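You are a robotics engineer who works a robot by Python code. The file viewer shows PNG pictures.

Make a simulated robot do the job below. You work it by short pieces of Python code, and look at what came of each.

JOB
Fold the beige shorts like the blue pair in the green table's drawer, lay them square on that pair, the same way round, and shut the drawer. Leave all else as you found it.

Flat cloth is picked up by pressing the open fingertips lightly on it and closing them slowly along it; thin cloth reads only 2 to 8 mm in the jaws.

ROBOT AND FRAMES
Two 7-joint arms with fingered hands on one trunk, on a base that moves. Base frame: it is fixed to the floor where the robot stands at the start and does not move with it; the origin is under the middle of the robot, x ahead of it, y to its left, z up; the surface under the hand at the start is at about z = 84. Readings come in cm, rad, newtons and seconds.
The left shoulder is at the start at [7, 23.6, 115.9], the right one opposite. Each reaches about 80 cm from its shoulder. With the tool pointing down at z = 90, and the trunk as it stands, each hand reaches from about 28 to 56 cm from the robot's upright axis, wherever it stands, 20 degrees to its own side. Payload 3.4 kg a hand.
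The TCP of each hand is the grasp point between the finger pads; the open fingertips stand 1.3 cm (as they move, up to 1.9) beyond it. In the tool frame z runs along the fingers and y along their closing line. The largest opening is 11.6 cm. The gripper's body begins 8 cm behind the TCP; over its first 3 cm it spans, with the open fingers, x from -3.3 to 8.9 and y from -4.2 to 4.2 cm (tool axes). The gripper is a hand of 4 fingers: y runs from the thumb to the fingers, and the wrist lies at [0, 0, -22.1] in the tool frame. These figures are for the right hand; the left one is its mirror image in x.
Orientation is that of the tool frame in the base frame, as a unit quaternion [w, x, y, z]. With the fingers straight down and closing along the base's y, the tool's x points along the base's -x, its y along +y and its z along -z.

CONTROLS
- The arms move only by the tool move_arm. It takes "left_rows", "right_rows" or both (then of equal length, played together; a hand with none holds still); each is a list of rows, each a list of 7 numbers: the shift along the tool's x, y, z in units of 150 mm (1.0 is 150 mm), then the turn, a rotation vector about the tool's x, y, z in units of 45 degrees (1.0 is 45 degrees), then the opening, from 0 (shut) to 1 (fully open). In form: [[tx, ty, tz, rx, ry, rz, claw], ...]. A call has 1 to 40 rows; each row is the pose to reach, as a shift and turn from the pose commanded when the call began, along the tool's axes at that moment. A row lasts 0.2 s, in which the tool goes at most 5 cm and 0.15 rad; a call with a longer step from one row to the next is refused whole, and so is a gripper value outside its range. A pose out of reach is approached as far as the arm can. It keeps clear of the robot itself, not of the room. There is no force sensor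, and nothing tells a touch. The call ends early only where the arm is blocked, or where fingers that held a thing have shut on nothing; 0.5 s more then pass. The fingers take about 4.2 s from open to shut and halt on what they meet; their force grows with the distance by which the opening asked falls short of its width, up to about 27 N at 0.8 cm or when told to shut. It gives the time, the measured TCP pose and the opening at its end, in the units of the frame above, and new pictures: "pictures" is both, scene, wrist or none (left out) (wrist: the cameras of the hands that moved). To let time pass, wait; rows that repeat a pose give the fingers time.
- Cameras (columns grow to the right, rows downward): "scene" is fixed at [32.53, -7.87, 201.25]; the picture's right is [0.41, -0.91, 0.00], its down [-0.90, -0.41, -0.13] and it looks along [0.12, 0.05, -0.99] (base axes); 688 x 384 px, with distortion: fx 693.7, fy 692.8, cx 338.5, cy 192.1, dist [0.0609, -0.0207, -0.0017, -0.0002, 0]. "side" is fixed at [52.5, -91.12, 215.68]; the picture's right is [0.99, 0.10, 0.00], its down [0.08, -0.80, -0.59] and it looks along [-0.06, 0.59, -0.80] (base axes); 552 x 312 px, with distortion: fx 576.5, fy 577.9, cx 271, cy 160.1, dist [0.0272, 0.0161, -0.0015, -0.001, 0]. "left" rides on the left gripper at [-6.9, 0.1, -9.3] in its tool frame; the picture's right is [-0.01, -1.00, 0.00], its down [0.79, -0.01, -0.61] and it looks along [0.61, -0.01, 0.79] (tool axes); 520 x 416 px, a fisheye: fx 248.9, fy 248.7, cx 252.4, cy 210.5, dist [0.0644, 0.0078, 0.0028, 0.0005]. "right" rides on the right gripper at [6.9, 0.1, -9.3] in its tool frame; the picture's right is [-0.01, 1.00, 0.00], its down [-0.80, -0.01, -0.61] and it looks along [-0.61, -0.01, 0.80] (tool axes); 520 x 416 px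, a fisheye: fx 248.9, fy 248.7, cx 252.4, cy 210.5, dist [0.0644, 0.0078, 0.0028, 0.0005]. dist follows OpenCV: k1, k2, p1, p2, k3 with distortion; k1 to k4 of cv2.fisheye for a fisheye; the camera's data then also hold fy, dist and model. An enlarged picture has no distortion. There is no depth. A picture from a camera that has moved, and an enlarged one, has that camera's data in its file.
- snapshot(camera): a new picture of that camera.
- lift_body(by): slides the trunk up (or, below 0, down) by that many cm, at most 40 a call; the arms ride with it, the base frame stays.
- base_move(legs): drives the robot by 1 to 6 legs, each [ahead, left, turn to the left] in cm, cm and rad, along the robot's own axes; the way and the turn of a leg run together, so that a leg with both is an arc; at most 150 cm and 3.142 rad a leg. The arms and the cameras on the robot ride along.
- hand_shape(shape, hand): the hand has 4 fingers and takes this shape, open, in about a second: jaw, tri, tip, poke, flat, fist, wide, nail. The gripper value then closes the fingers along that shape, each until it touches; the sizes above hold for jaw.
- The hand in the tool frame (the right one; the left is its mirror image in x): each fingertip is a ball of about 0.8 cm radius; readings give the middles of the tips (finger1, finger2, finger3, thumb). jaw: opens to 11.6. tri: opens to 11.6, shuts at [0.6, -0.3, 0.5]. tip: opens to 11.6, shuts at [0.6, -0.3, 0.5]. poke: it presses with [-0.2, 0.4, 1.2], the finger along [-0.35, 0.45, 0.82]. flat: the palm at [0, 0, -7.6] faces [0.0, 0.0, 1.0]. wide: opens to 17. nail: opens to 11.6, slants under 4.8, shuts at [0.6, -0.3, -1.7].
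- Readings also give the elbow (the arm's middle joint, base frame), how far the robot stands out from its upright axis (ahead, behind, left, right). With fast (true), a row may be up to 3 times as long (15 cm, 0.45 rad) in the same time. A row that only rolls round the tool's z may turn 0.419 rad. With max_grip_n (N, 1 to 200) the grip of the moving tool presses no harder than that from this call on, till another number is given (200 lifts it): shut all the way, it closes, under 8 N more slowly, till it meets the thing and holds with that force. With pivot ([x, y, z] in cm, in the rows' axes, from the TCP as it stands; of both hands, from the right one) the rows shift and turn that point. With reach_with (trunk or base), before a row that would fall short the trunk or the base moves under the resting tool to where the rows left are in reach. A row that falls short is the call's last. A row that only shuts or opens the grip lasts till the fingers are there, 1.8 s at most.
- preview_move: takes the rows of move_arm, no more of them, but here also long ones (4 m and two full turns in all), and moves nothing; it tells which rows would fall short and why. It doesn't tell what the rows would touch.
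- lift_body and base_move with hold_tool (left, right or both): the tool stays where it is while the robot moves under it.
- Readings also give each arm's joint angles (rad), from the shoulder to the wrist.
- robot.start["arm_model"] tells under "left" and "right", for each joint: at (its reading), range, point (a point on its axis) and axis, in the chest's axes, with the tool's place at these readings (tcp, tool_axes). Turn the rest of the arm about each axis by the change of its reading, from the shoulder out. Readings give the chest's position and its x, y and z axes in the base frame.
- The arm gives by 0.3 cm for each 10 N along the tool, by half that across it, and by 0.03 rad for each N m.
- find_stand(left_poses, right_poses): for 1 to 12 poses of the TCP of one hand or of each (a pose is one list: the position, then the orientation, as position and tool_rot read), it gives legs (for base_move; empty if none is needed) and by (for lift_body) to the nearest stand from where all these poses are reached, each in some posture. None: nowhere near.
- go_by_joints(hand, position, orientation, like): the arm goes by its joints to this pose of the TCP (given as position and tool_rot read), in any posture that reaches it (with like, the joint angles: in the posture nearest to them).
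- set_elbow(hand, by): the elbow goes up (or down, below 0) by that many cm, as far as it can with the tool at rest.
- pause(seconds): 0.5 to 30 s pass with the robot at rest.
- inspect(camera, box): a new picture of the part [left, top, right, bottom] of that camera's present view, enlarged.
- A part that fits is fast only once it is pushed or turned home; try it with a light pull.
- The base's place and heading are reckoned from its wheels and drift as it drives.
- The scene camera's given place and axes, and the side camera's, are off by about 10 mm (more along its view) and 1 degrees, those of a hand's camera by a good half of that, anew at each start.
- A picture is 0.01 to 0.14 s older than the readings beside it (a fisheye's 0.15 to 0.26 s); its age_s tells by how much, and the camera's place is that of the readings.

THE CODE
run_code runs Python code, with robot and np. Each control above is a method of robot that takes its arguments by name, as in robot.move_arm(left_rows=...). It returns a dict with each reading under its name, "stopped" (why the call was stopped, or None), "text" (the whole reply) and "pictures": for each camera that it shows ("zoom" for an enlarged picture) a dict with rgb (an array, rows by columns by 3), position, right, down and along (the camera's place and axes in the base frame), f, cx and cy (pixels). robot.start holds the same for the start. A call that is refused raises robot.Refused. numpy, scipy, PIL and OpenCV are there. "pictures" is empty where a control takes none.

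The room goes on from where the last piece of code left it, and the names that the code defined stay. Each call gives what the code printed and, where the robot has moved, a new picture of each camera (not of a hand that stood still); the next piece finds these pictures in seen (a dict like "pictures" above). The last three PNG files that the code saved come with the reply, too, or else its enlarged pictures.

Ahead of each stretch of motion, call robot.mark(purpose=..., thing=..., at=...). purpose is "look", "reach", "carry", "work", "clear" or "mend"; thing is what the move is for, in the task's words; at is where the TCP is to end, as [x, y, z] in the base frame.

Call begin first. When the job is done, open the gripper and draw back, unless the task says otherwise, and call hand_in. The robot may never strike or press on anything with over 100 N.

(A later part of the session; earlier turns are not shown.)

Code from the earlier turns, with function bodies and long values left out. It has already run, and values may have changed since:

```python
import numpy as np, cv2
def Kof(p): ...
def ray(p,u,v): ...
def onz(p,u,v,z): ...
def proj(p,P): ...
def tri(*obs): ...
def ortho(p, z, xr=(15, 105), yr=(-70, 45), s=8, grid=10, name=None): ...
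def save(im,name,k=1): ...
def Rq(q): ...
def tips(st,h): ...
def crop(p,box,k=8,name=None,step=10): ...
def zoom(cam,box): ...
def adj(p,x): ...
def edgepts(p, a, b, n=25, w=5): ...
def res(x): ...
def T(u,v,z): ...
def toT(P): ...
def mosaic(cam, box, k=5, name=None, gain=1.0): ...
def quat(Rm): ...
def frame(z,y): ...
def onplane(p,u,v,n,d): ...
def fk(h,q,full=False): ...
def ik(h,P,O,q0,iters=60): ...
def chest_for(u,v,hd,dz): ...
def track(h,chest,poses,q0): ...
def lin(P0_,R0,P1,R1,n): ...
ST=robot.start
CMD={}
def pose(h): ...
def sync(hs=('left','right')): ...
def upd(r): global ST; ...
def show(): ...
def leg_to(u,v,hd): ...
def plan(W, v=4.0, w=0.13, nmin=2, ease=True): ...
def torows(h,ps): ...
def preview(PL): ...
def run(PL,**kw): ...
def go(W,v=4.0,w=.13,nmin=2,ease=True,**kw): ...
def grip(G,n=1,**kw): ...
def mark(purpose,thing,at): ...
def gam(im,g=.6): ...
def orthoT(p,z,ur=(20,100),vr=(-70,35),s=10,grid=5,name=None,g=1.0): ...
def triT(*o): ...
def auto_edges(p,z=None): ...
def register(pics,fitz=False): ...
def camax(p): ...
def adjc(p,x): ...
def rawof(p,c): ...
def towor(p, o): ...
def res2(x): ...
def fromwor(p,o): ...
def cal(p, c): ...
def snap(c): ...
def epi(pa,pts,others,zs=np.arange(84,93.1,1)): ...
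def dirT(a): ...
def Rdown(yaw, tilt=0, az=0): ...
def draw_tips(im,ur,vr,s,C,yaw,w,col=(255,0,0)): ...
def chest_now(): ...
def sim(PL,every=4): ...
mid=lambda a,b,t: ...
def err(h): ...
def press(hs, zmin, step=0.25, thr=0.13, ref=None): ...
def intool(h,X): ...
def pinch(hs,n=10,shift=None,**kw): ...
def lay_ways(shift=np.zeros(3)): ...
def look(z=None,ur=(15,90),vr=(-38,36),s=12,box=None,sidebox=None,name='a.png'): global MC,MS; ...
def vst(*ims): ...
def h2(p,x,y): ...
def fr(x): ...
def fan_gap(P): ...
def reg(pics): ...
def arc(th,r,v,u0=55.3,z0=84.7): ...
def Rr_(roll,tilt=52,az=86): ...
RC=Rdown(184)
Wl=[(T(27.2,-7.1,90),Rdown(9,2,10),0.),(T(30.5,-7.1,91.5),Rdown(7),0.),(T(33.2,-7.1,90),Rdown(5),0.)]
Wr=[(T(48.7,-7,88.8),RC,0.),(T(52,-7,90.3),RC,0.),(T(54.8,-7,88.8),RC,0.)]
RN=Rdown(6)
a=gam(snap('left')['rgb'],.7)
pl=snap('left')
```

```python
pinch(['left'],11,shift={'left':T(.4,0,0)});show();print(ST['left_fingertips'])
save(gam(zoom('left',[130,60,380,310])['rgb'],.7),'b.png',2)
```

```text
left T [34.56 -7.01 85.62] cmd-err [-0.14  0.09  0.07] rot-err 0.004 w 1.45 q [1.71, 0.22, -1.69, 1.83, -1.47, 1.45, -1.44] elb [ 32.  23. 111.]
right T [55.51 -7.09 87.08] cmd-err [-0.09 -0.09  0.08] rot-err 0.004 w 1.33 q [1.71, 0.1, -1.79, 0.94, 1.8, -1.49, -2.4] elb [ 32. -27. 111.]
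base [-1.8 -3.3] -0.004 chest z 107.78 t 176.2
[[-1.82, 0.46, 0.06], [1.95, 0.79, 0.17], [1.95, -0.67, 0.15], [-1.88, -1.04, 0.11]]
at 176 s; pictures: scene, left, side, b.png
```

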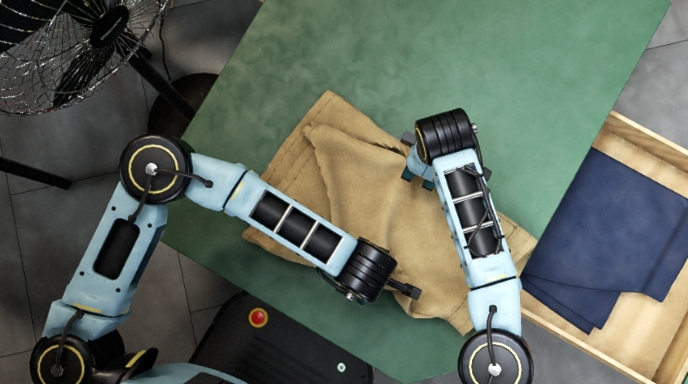

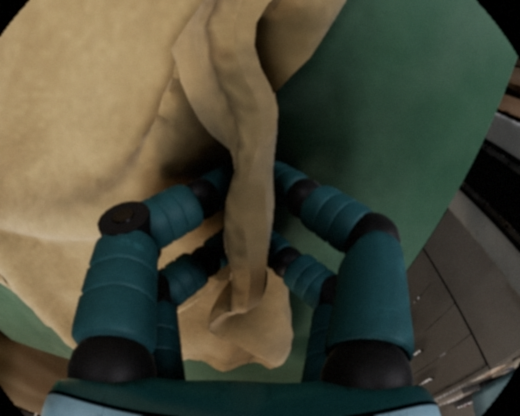

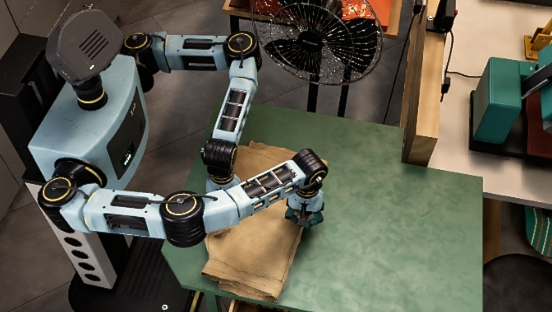

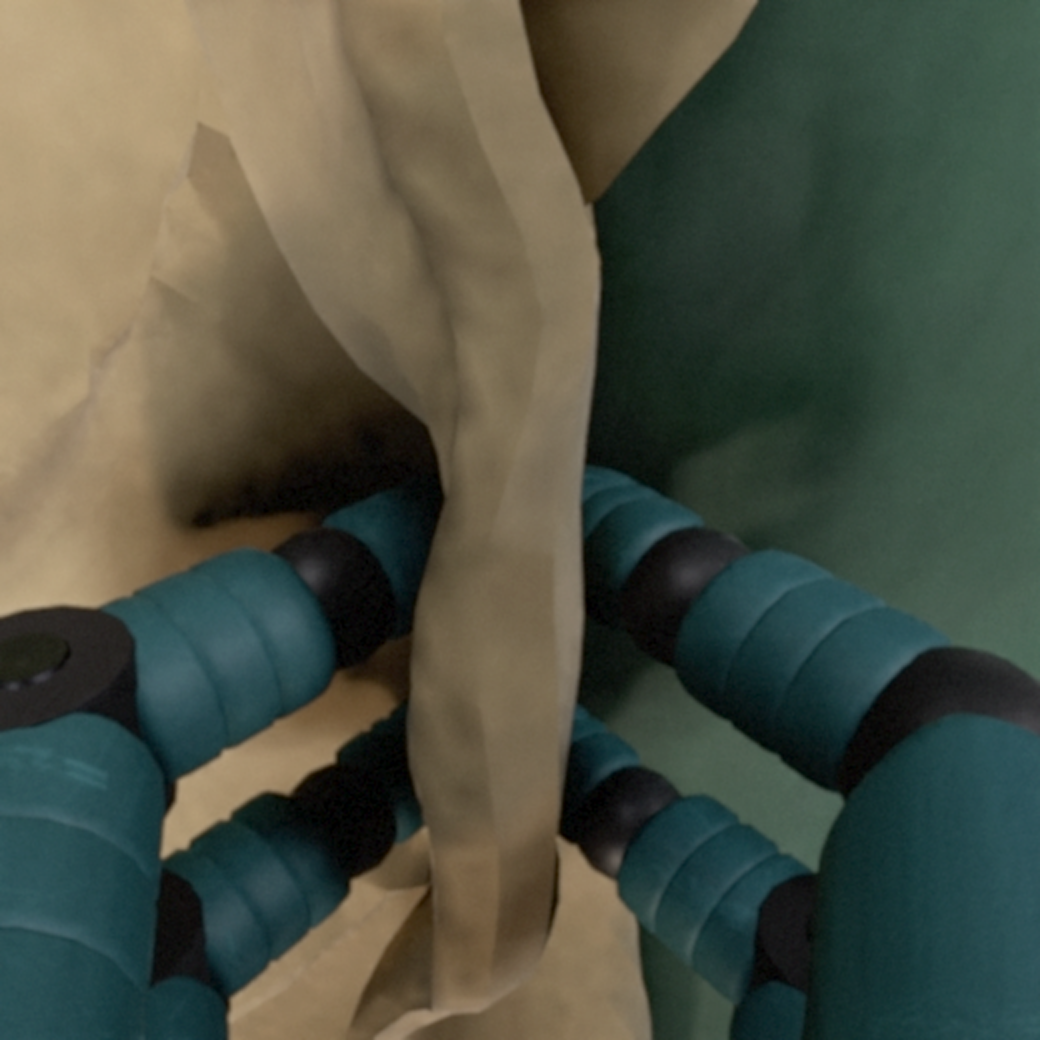

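```python
mark('work',"the beige shorts",T(45,-7,112))
go({'left':[(T(34.9,-7.1,94),Rdown(3),0.)],'right':[(T(55.4,-7,94),Rdown(182),0.)]},v=2.0);show()
pl=snap('left');save(np.hstack([gam(pl['rgb'],.7),snap('right')['rgb']]),'c.png',1.5);look()
```

```text
left T [34.82 -7.05 94.01] cmd-err [-0.08  0.05  0.01] rot-err 0.004 w 1.45 q [1.82, 0.22, -1.54, 1.78, -1.32, 1.6, -1.52] elb [ 32.  23. 115.]
right T [55.32 -7.03 94.02] cmd-err [-0.08 -0.03  0.02] rot-err 0.006 w 1.33 q [1.83, 0.08, -1.76, 0.9, 1.87, -1.61, -2.39] elb [ 32. -27. 114.]
base [-1.8 -3.3] -0.004 chest z 107.71 t 177.9
at 178 s; pictures: scene, right, left, side, c.png, a.png, b.png
```

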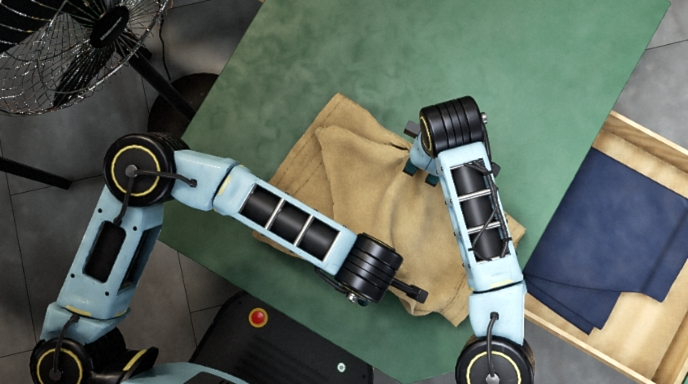

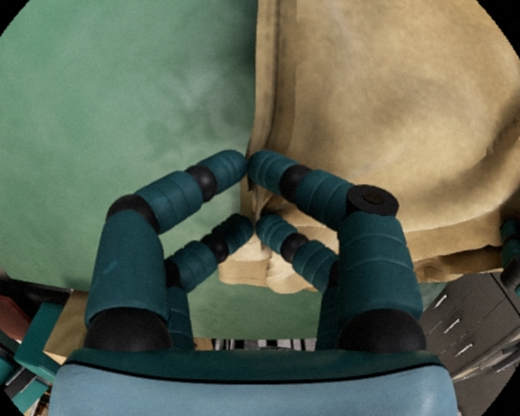

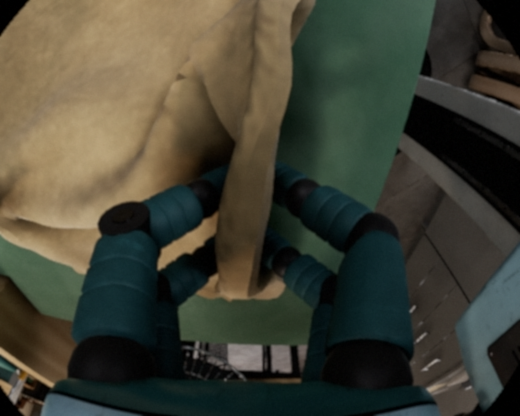

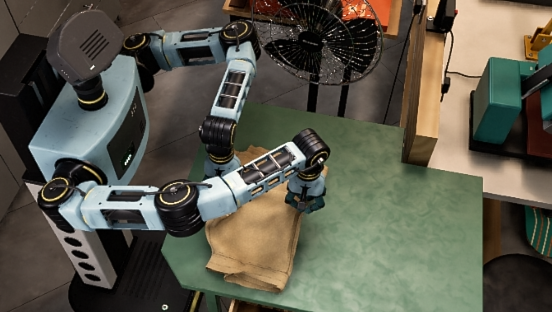

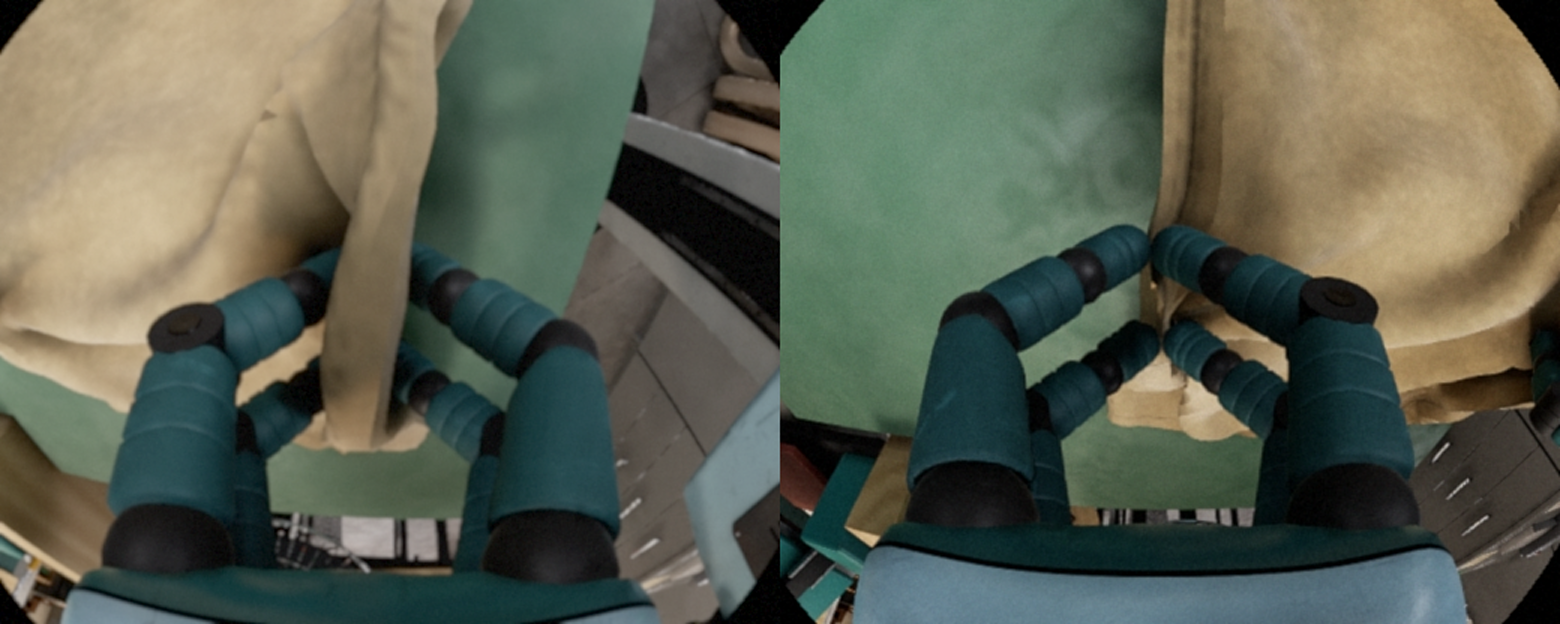

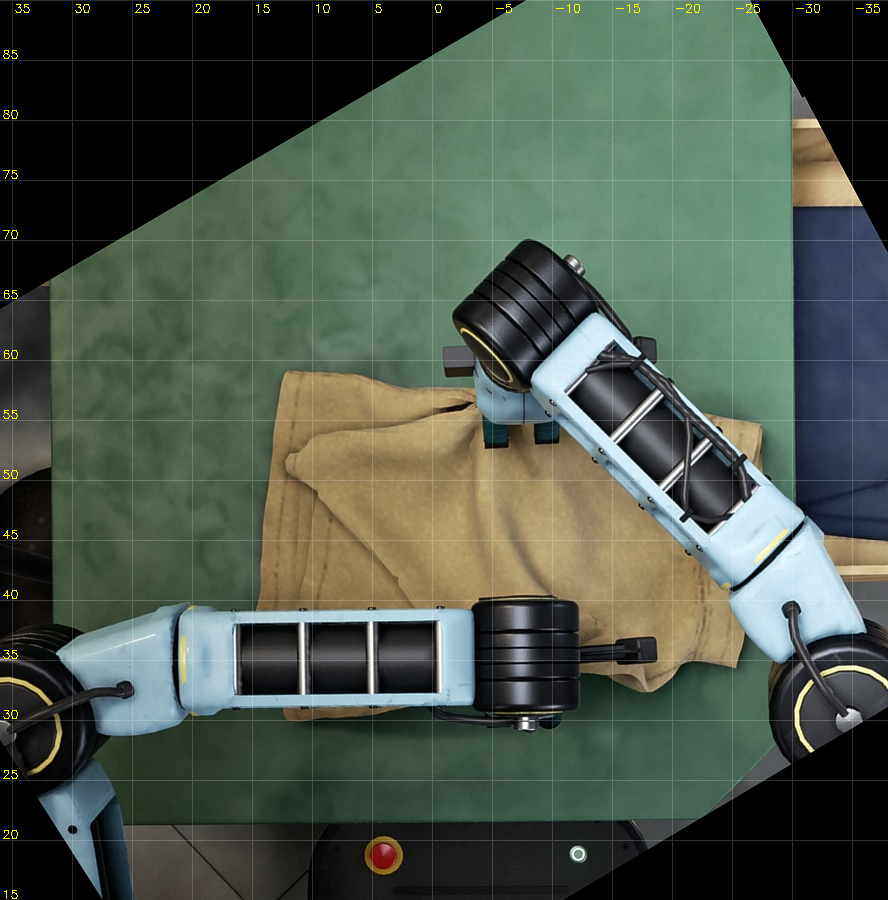

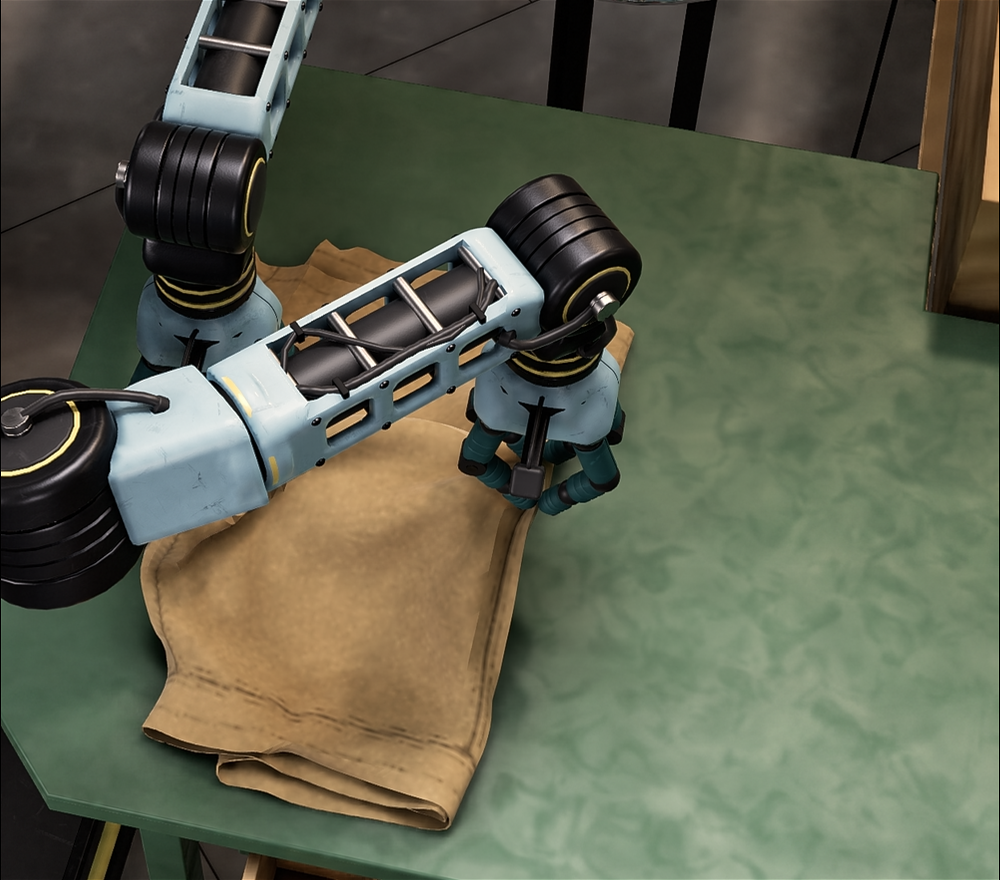

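```python
import inspect as _i
show()
look()
```

```text
left T [34.82 -7.05 94.01] cmd-err [-0.08  0.05  0.01] rot-err 0.004 w 1.45 q [1.82, 0.22, -1.54, 1.78, -1.32, 1.6, -1.52] elb [ 32.  23. 115.]
right T [55.32 -7.03 94.02] cmd-err [-0.08 -0.03  0.02] rot-err 0.006 w 1.33 q [1.83, 0.08, -1.76, 0.9, 1.87, -1.61, -2.39] elb [ 32. -27. 114.]
base [-1.8 -3.3] -0.004 chest z 107.71 t 177.9
at 178 s; pictures: a.png, b.png
```

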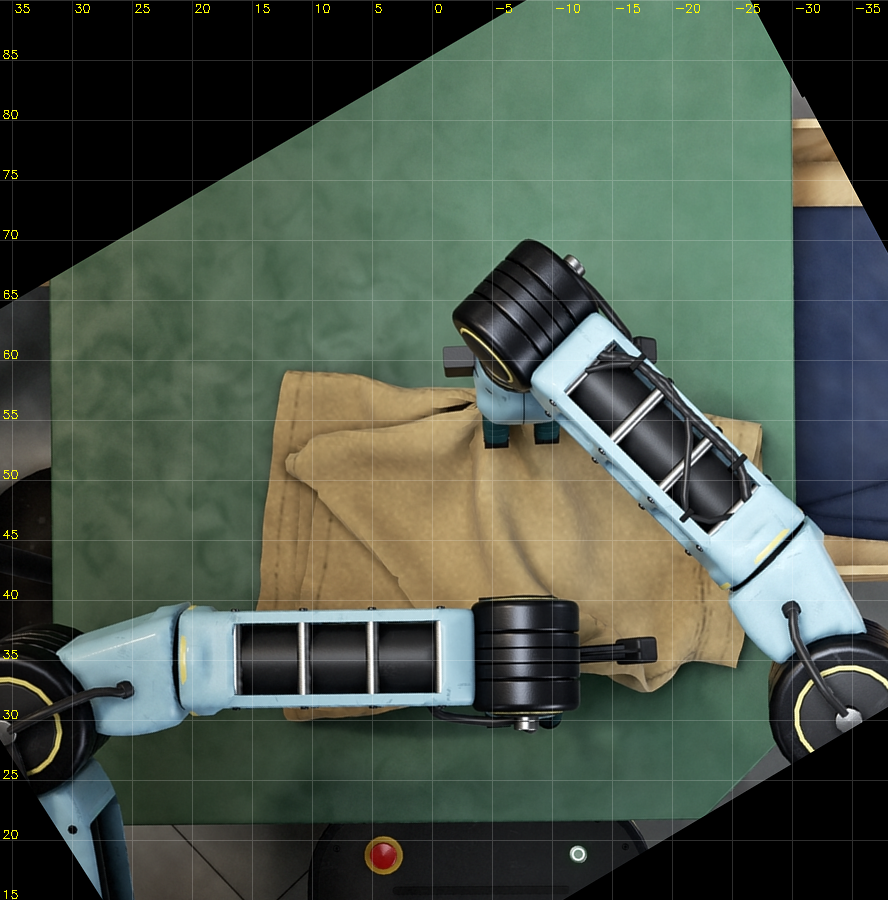

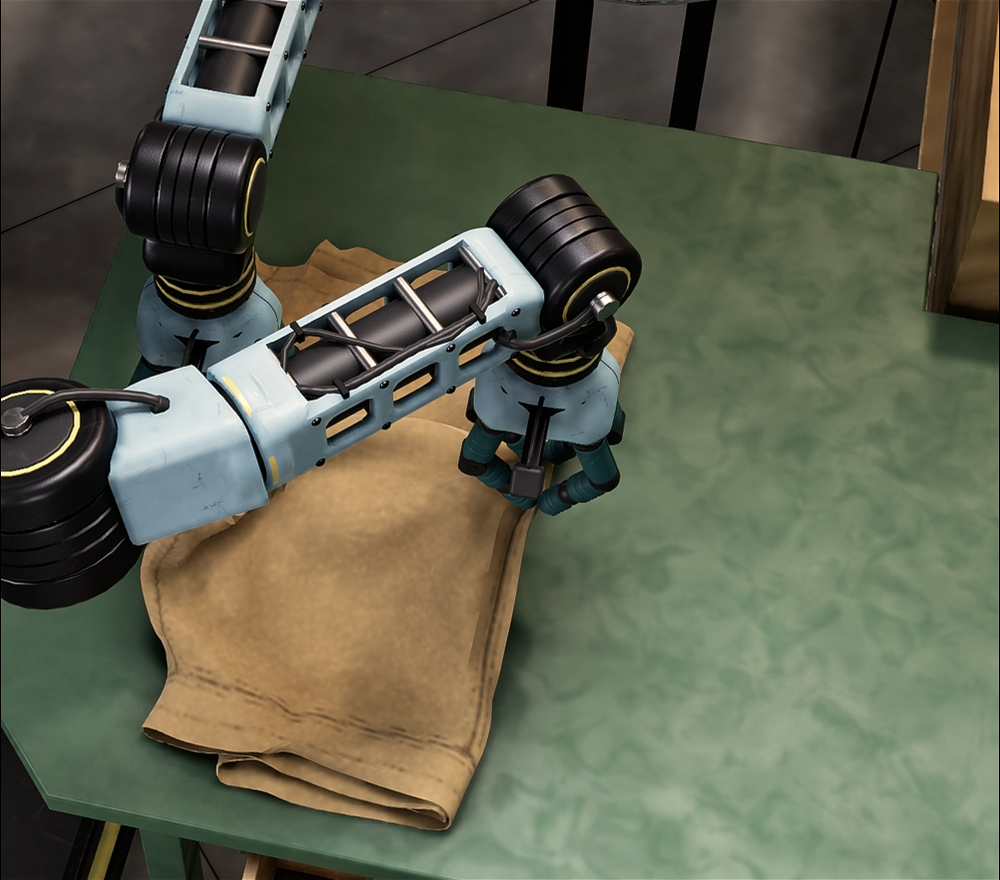

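```python
pl=snap('left'); pr=snap('right')
save(np.hstack([pl['rgb'],pr['rgb']]),'a.png',1.8)
for zz in (104,108,112):
    W={'left':[(T(34.9,-7.1,zz),CMD['left'][1],0)],'right':[(T(55.4,-7,zz),CMD['right'][1],0)]}
    PL=plan(W,v=2.5)
    print(zz); preview(PL)
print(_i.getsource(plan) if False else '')
```

```text
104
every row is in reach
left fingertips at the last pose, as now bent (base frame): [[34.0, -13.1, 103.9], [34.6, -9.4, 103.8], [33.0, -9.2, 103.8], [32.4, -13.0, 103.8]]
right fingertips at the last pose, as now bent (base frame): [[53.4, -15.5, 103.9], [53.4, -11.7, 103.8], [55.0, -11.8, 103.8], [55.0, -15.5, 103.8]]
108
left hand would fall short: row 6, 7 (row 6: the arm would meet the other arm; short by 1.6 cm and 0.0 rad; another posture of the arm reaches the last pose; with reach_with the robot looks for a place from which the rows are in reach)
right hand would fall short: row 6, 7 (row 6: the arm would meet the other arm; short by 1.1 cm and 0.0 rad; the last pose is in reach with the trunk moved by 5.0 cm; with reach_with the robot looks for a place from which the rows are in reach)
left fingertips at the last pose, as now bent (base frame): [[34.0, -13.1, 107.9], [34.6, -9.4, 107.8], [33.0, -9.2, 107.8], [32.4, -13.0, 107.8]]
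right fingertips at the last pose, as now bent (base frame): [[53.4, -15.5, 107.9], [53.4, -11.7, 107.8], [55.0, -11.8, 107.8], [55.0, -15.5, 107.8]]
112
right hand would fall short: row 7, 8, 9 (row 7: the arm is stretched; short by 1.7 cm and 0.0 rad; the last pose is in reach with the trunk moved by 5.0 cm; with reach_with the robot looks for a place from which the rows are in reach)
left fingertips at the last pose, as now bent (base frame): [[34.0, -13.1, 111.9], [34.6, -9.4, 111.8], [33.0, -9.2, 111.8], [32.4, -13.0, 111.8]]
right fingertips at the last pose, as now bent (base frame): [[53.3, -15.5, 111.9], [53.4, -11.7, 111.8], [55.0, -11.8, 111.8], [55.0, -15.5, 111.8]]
at 178 s; pictures: scene, side, a.png
```

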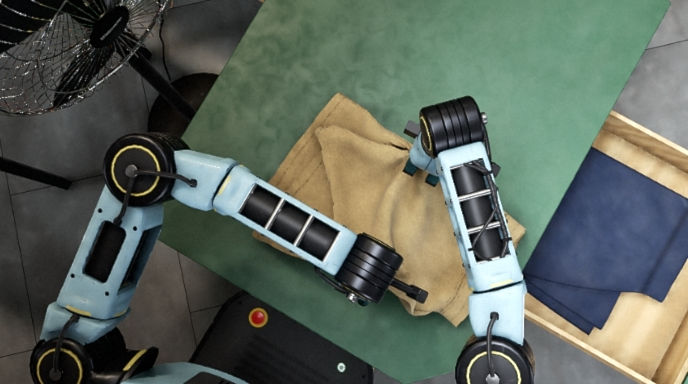

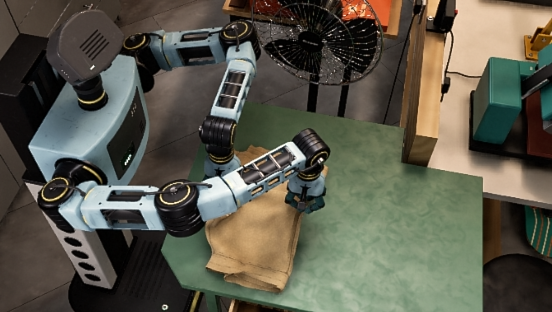

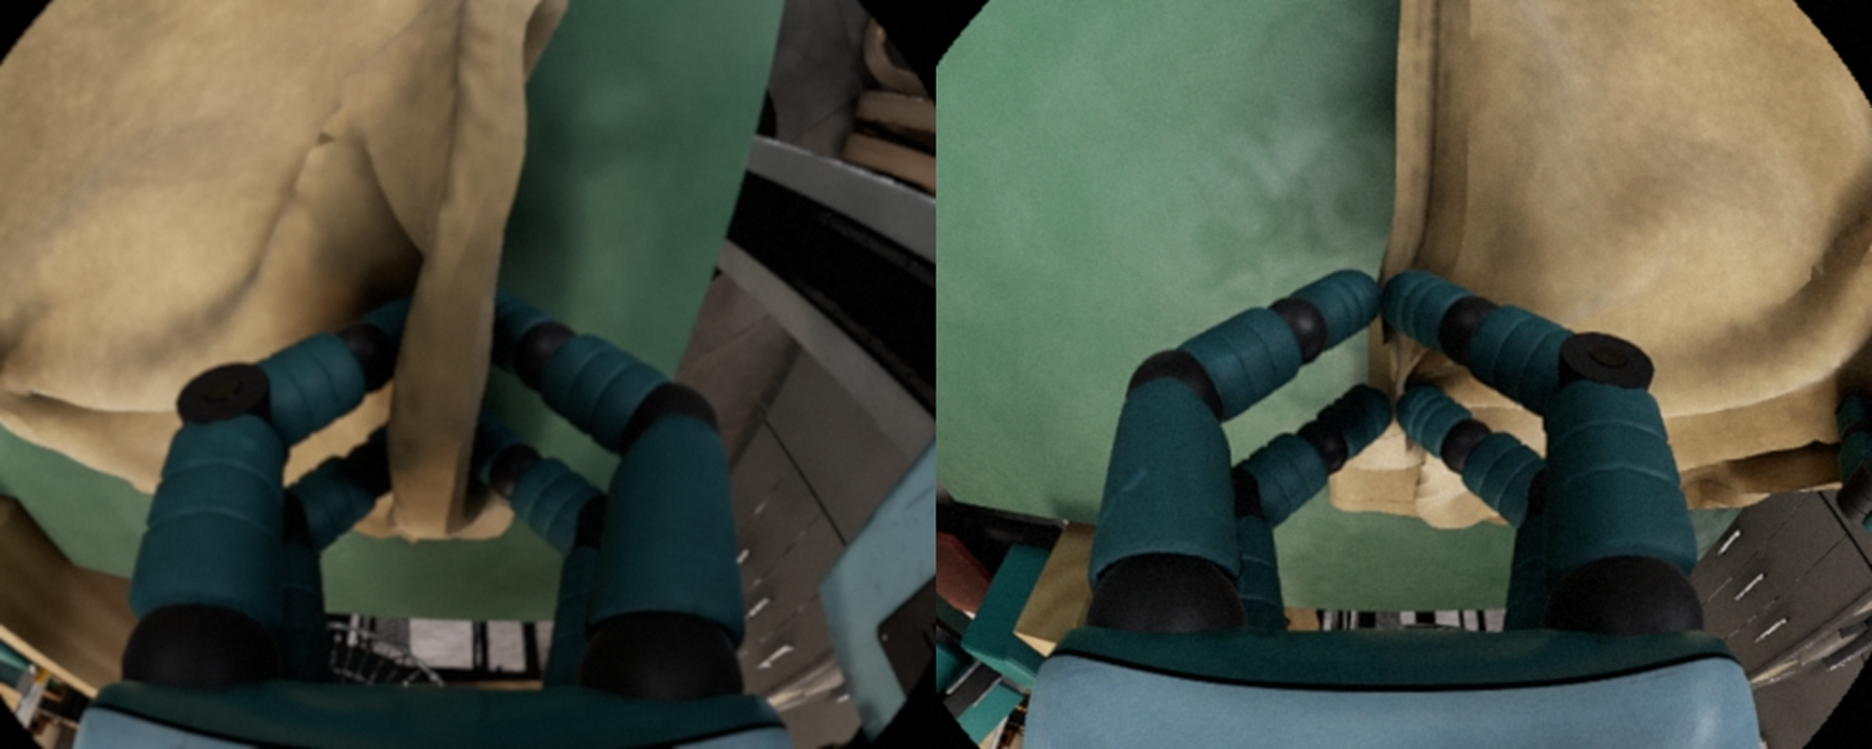

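```python
mark('work','beige shorts: lift by the crease to make the cross fold',T(55.4,-7,104))
r=robot.lift_body(by=10); upd(r); sync(); print(r['stopped']); show()
look()
pl=snap('left'); pr=snap('right')
save(np.hstack([pl['rgb'],pr['rgb']]),'c.png',1.8)
```

```text
None
left T [ 34.87  -7.04 103.89] cmd-err [0. 0. 0.] rot-err 0.0 w 1.45 q [1.83, 0.22, -1.55, 1.78, -1.31, 1.59, -1.52] elb [ 32.  23. 125.]
right T [ 55.38  -7.06 103.93] cmd-err [0. 0. 0.] rot-err 0.0 w 1.33 q [1.84, 0.08, -1.77, 0.9, 1.88, -1.6, -2.39] elb [ 32. -27. 124.]
base [-1.8 -3.3] -0.004 chest z 117.78 t 180.1
at 181 s; pictures: scene, right, left, side, a.png, b.png, c.png
```

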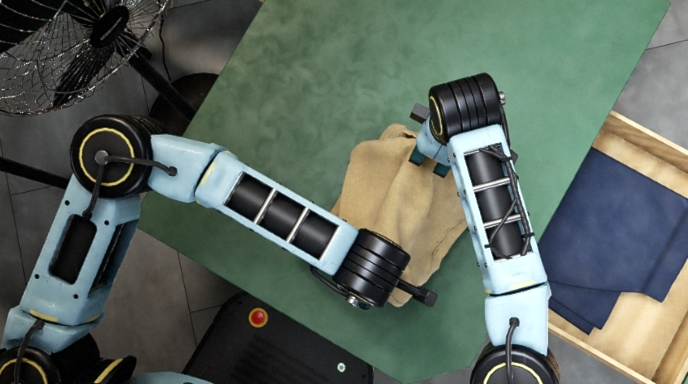

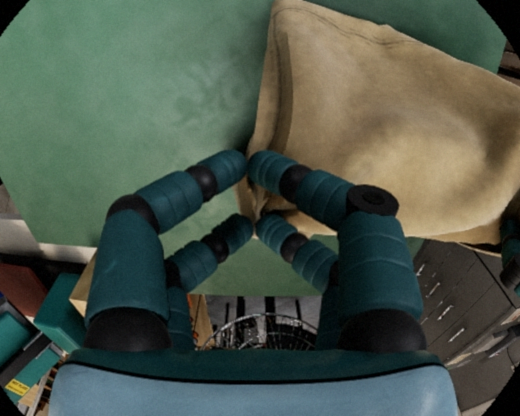

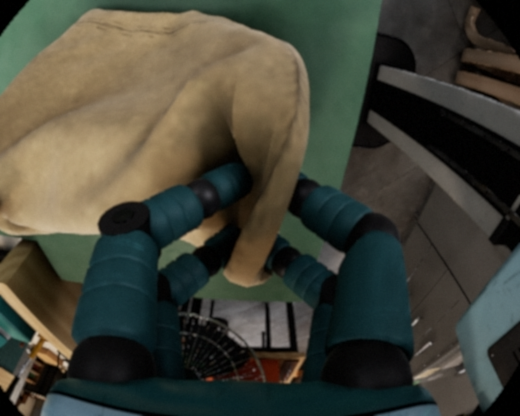

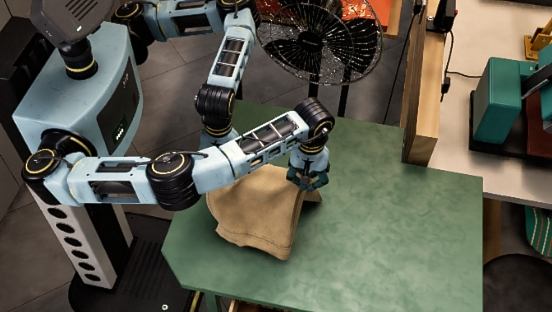

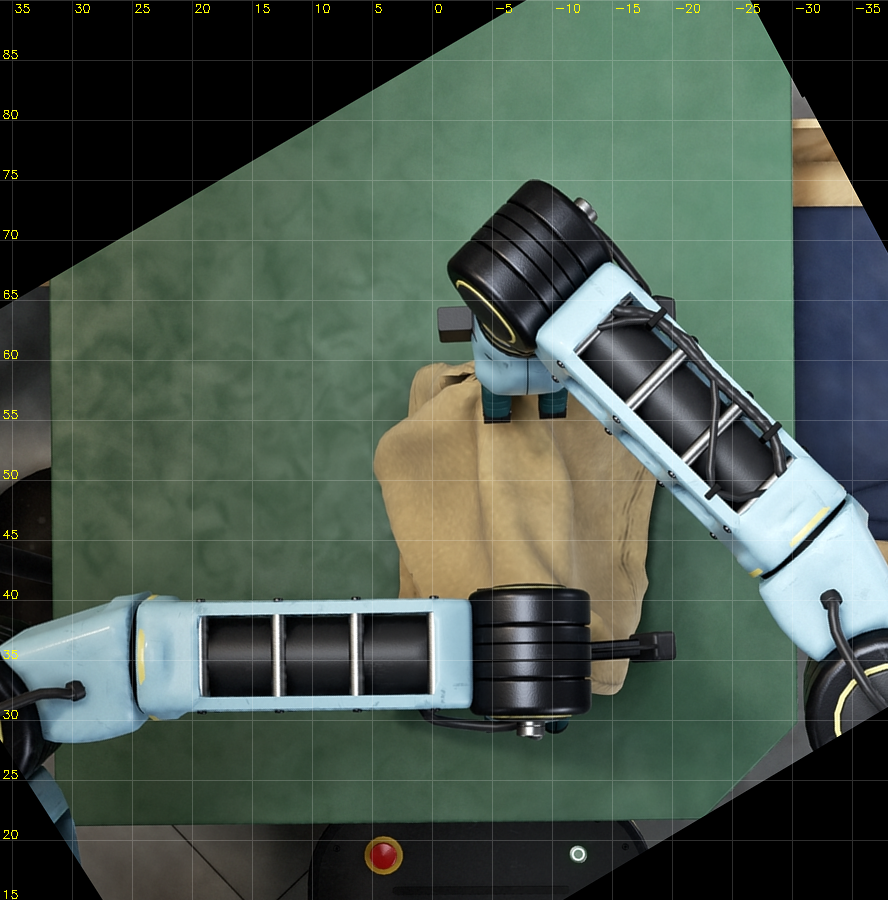

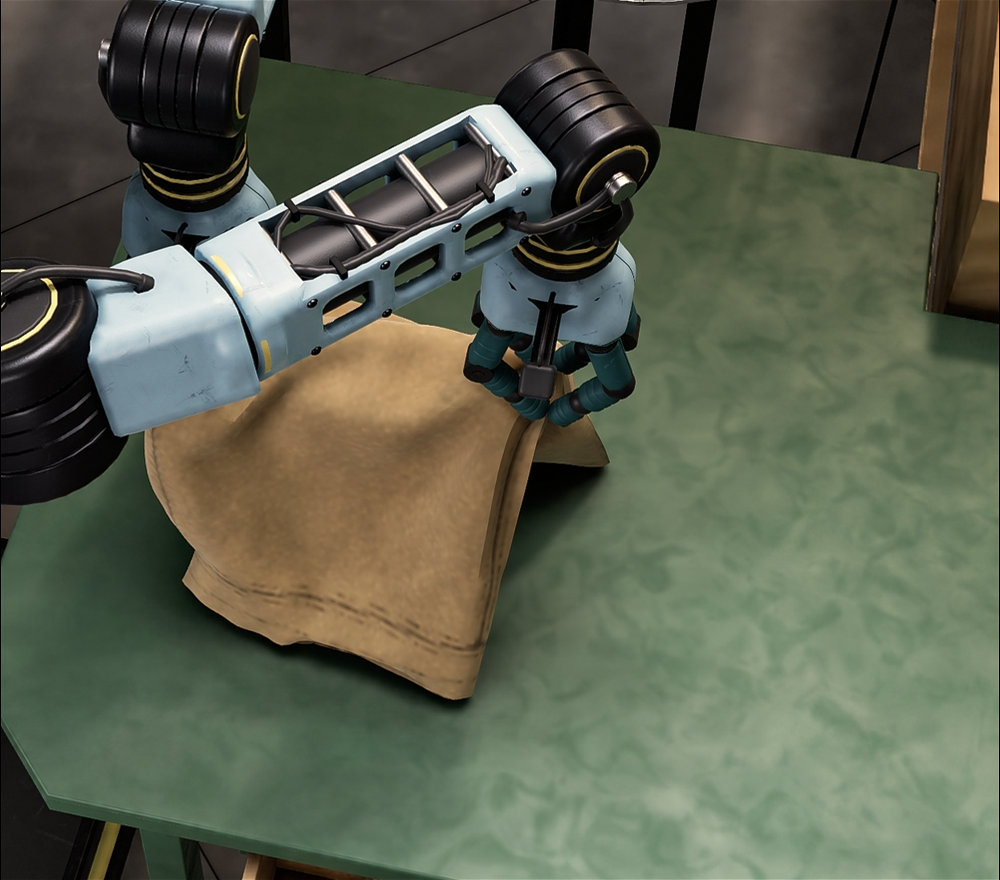

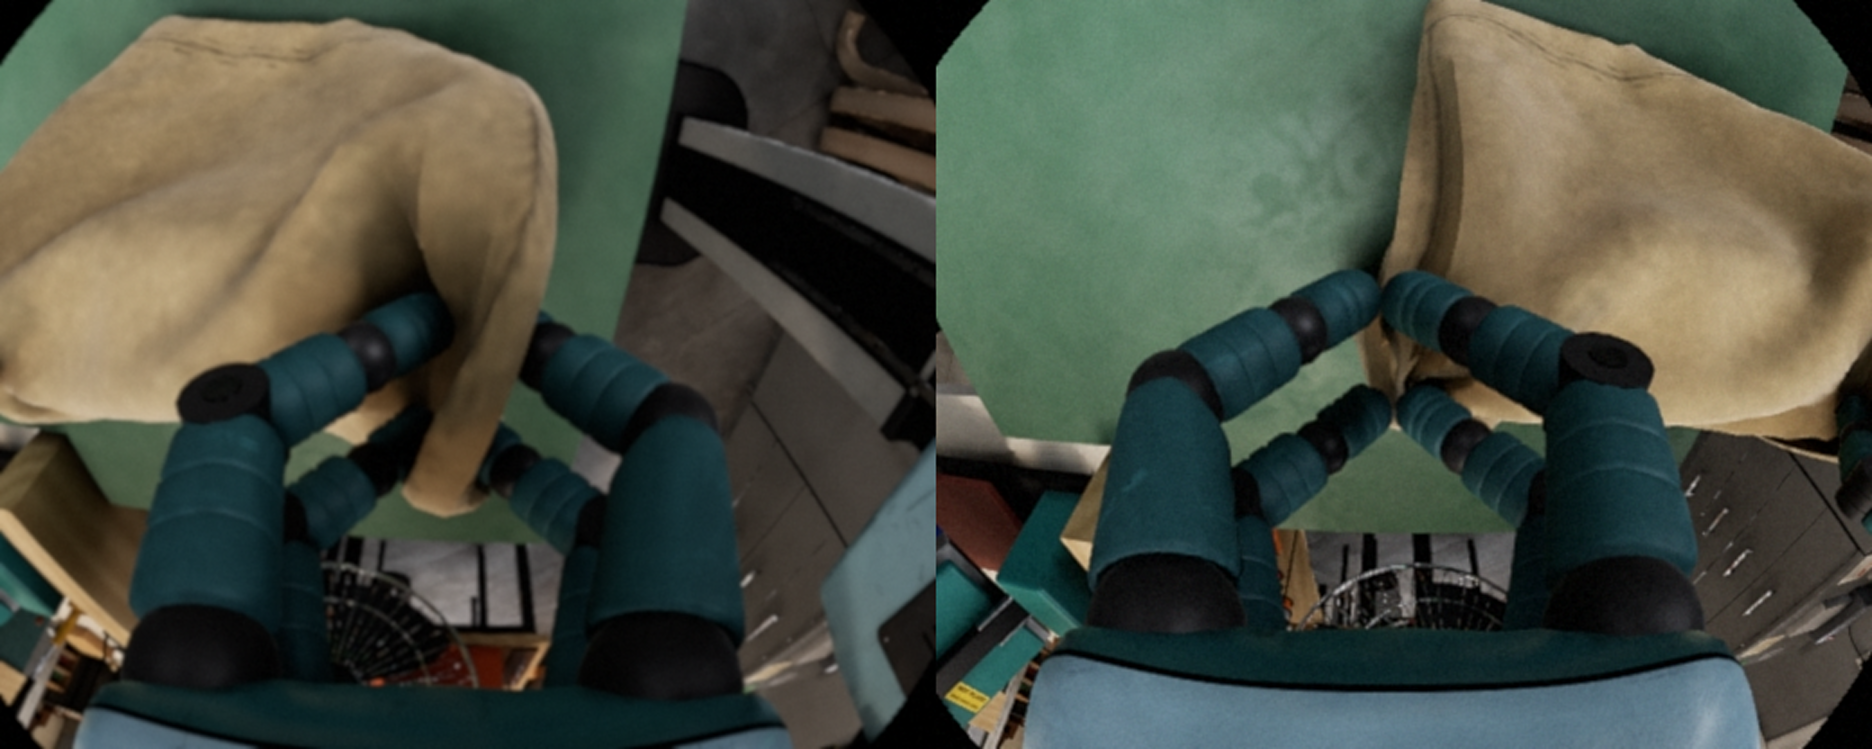

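```python
mark('work','beige shorts: lift by the crease to make the cross fold',T(55.4,-7,114))
r=robot.lift_body(by=10); upd(r); sync(); print(r['stopped']); show()
look()
pl=snap('left'); pr=snap('right')
save(np.hstack([pl['rgb'],pr['rgb']]),'c.png',1.8)
```

```text
None
left T [ 34.88  -7.01 113.87] cmd-err [0. 0. 0.] rot-err 0.0 w 1.45 q [1.82, 0.22, -1.55, 1.78, -1.32, 1.59, -1.52] elb [ 32.  23. 135.]
right T [ 55.43  -7.02 113.96] cmd-err [0. 0. 0.] rot-err 0.0 w 1.33 q [1.83, 0.09, -1.76, 0.9, 1.88, -1.6, -2.39] elb [ 32. -27. 134.]
base [-1.8 -3.3] -0.004 chest z 127.85 t 182.9
at 186 s; pictures: scene, right, left, side, a.png, b.png, c.png
```

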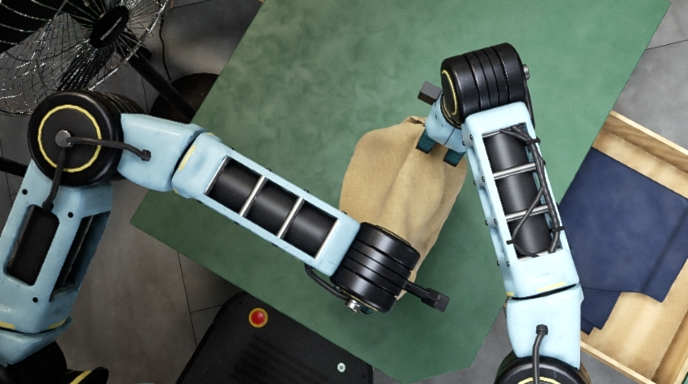

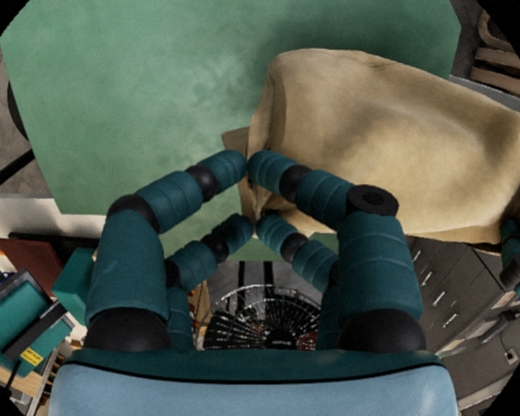

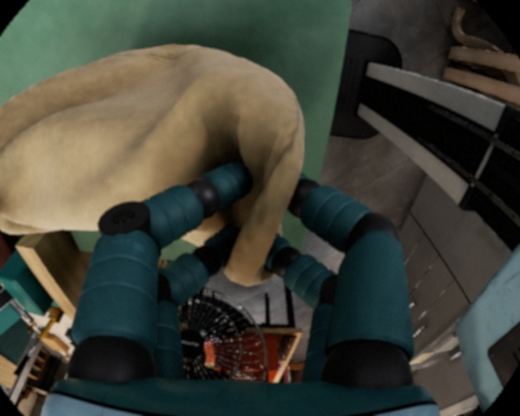

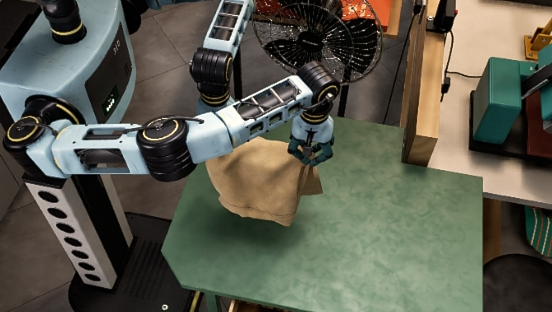

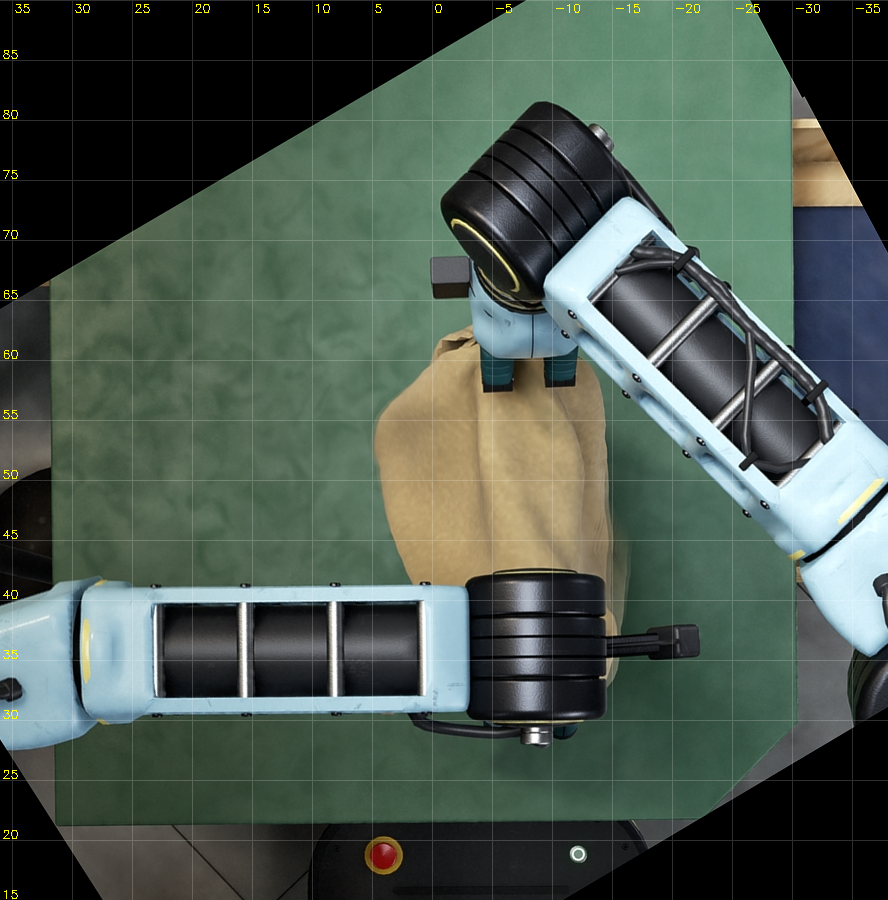

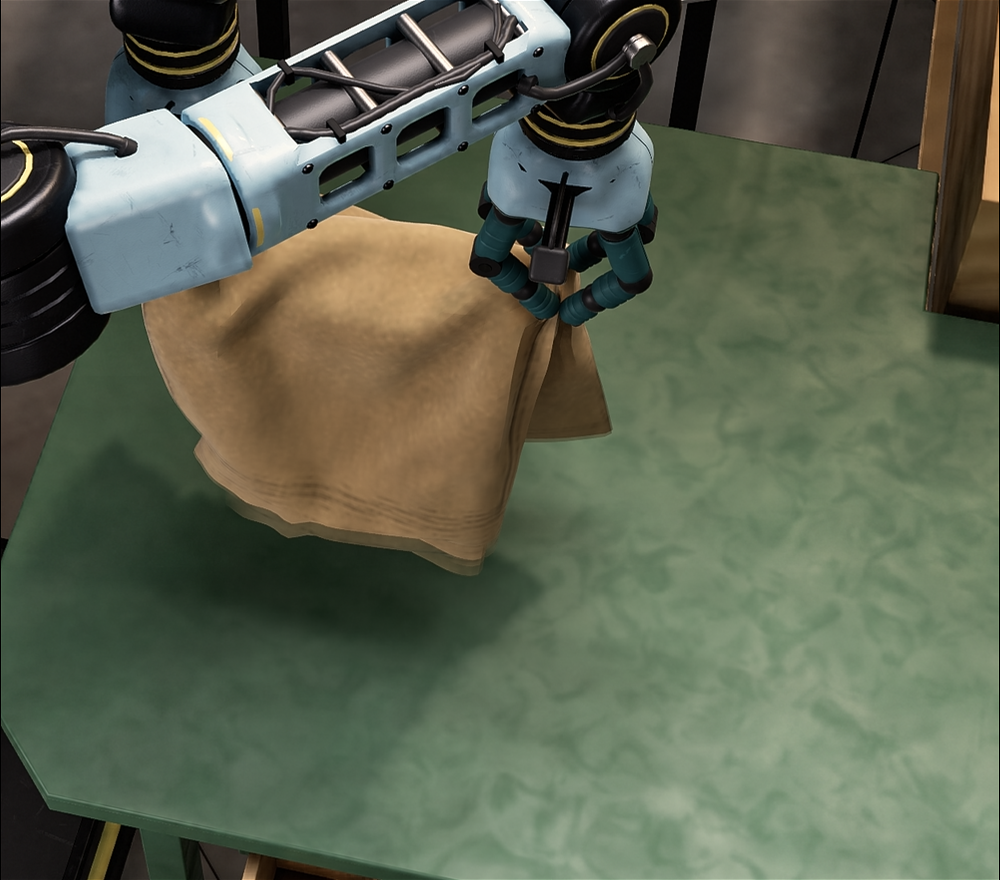

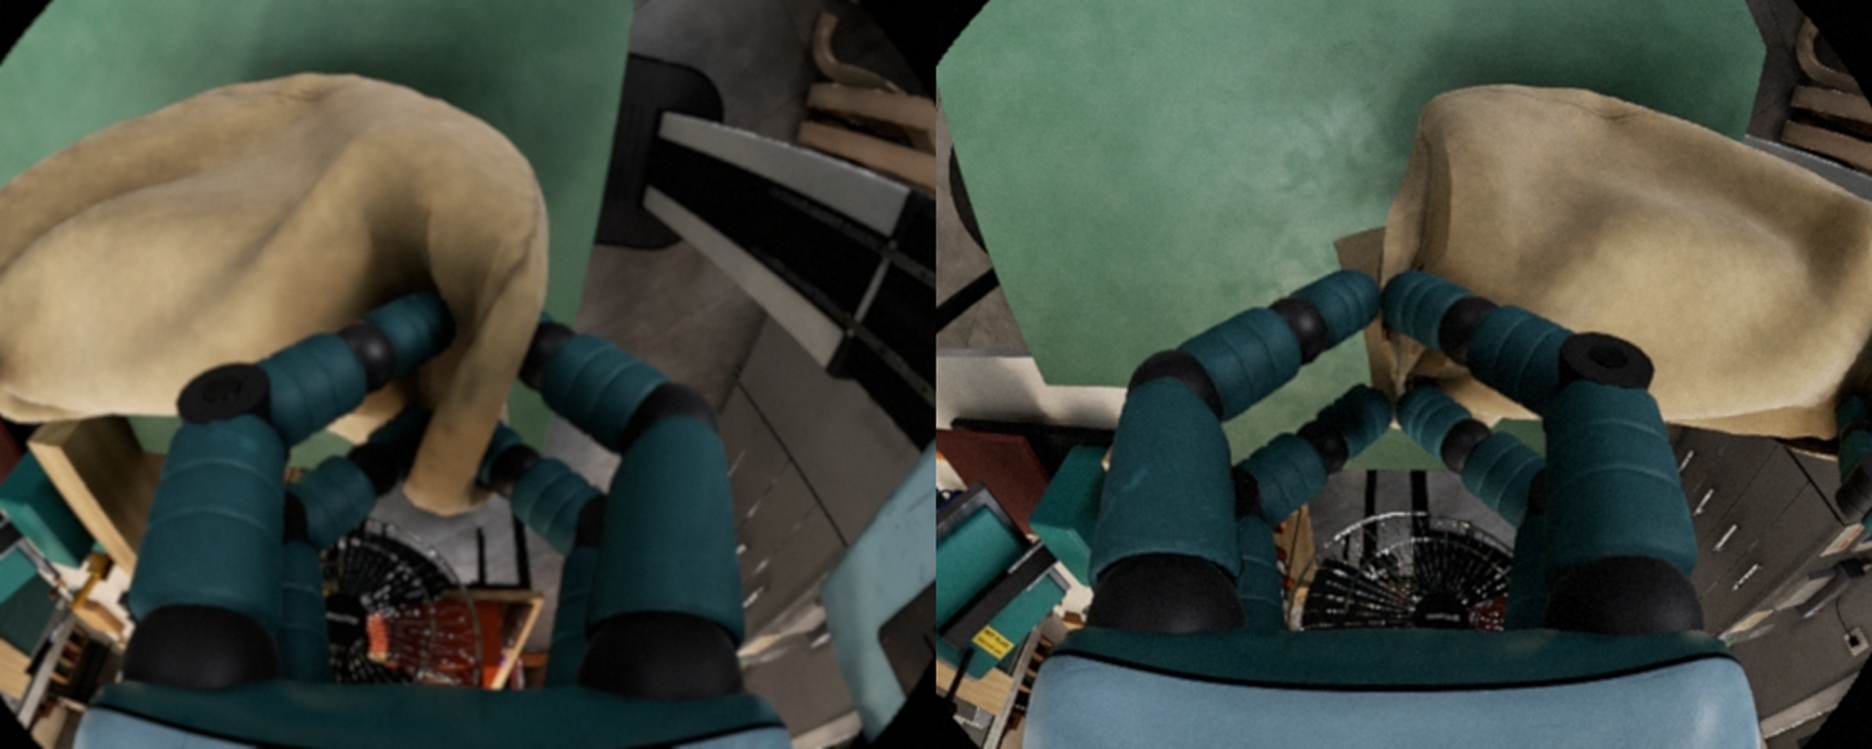

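```python
import time
time.sleep(2)
mosaic('scene',[310,90,490,310],5,'a.png')
mosaic('side',[185,105,345,245],6,'b.png')
```

```text
at 187 s; pictures: a.png, b.png
```

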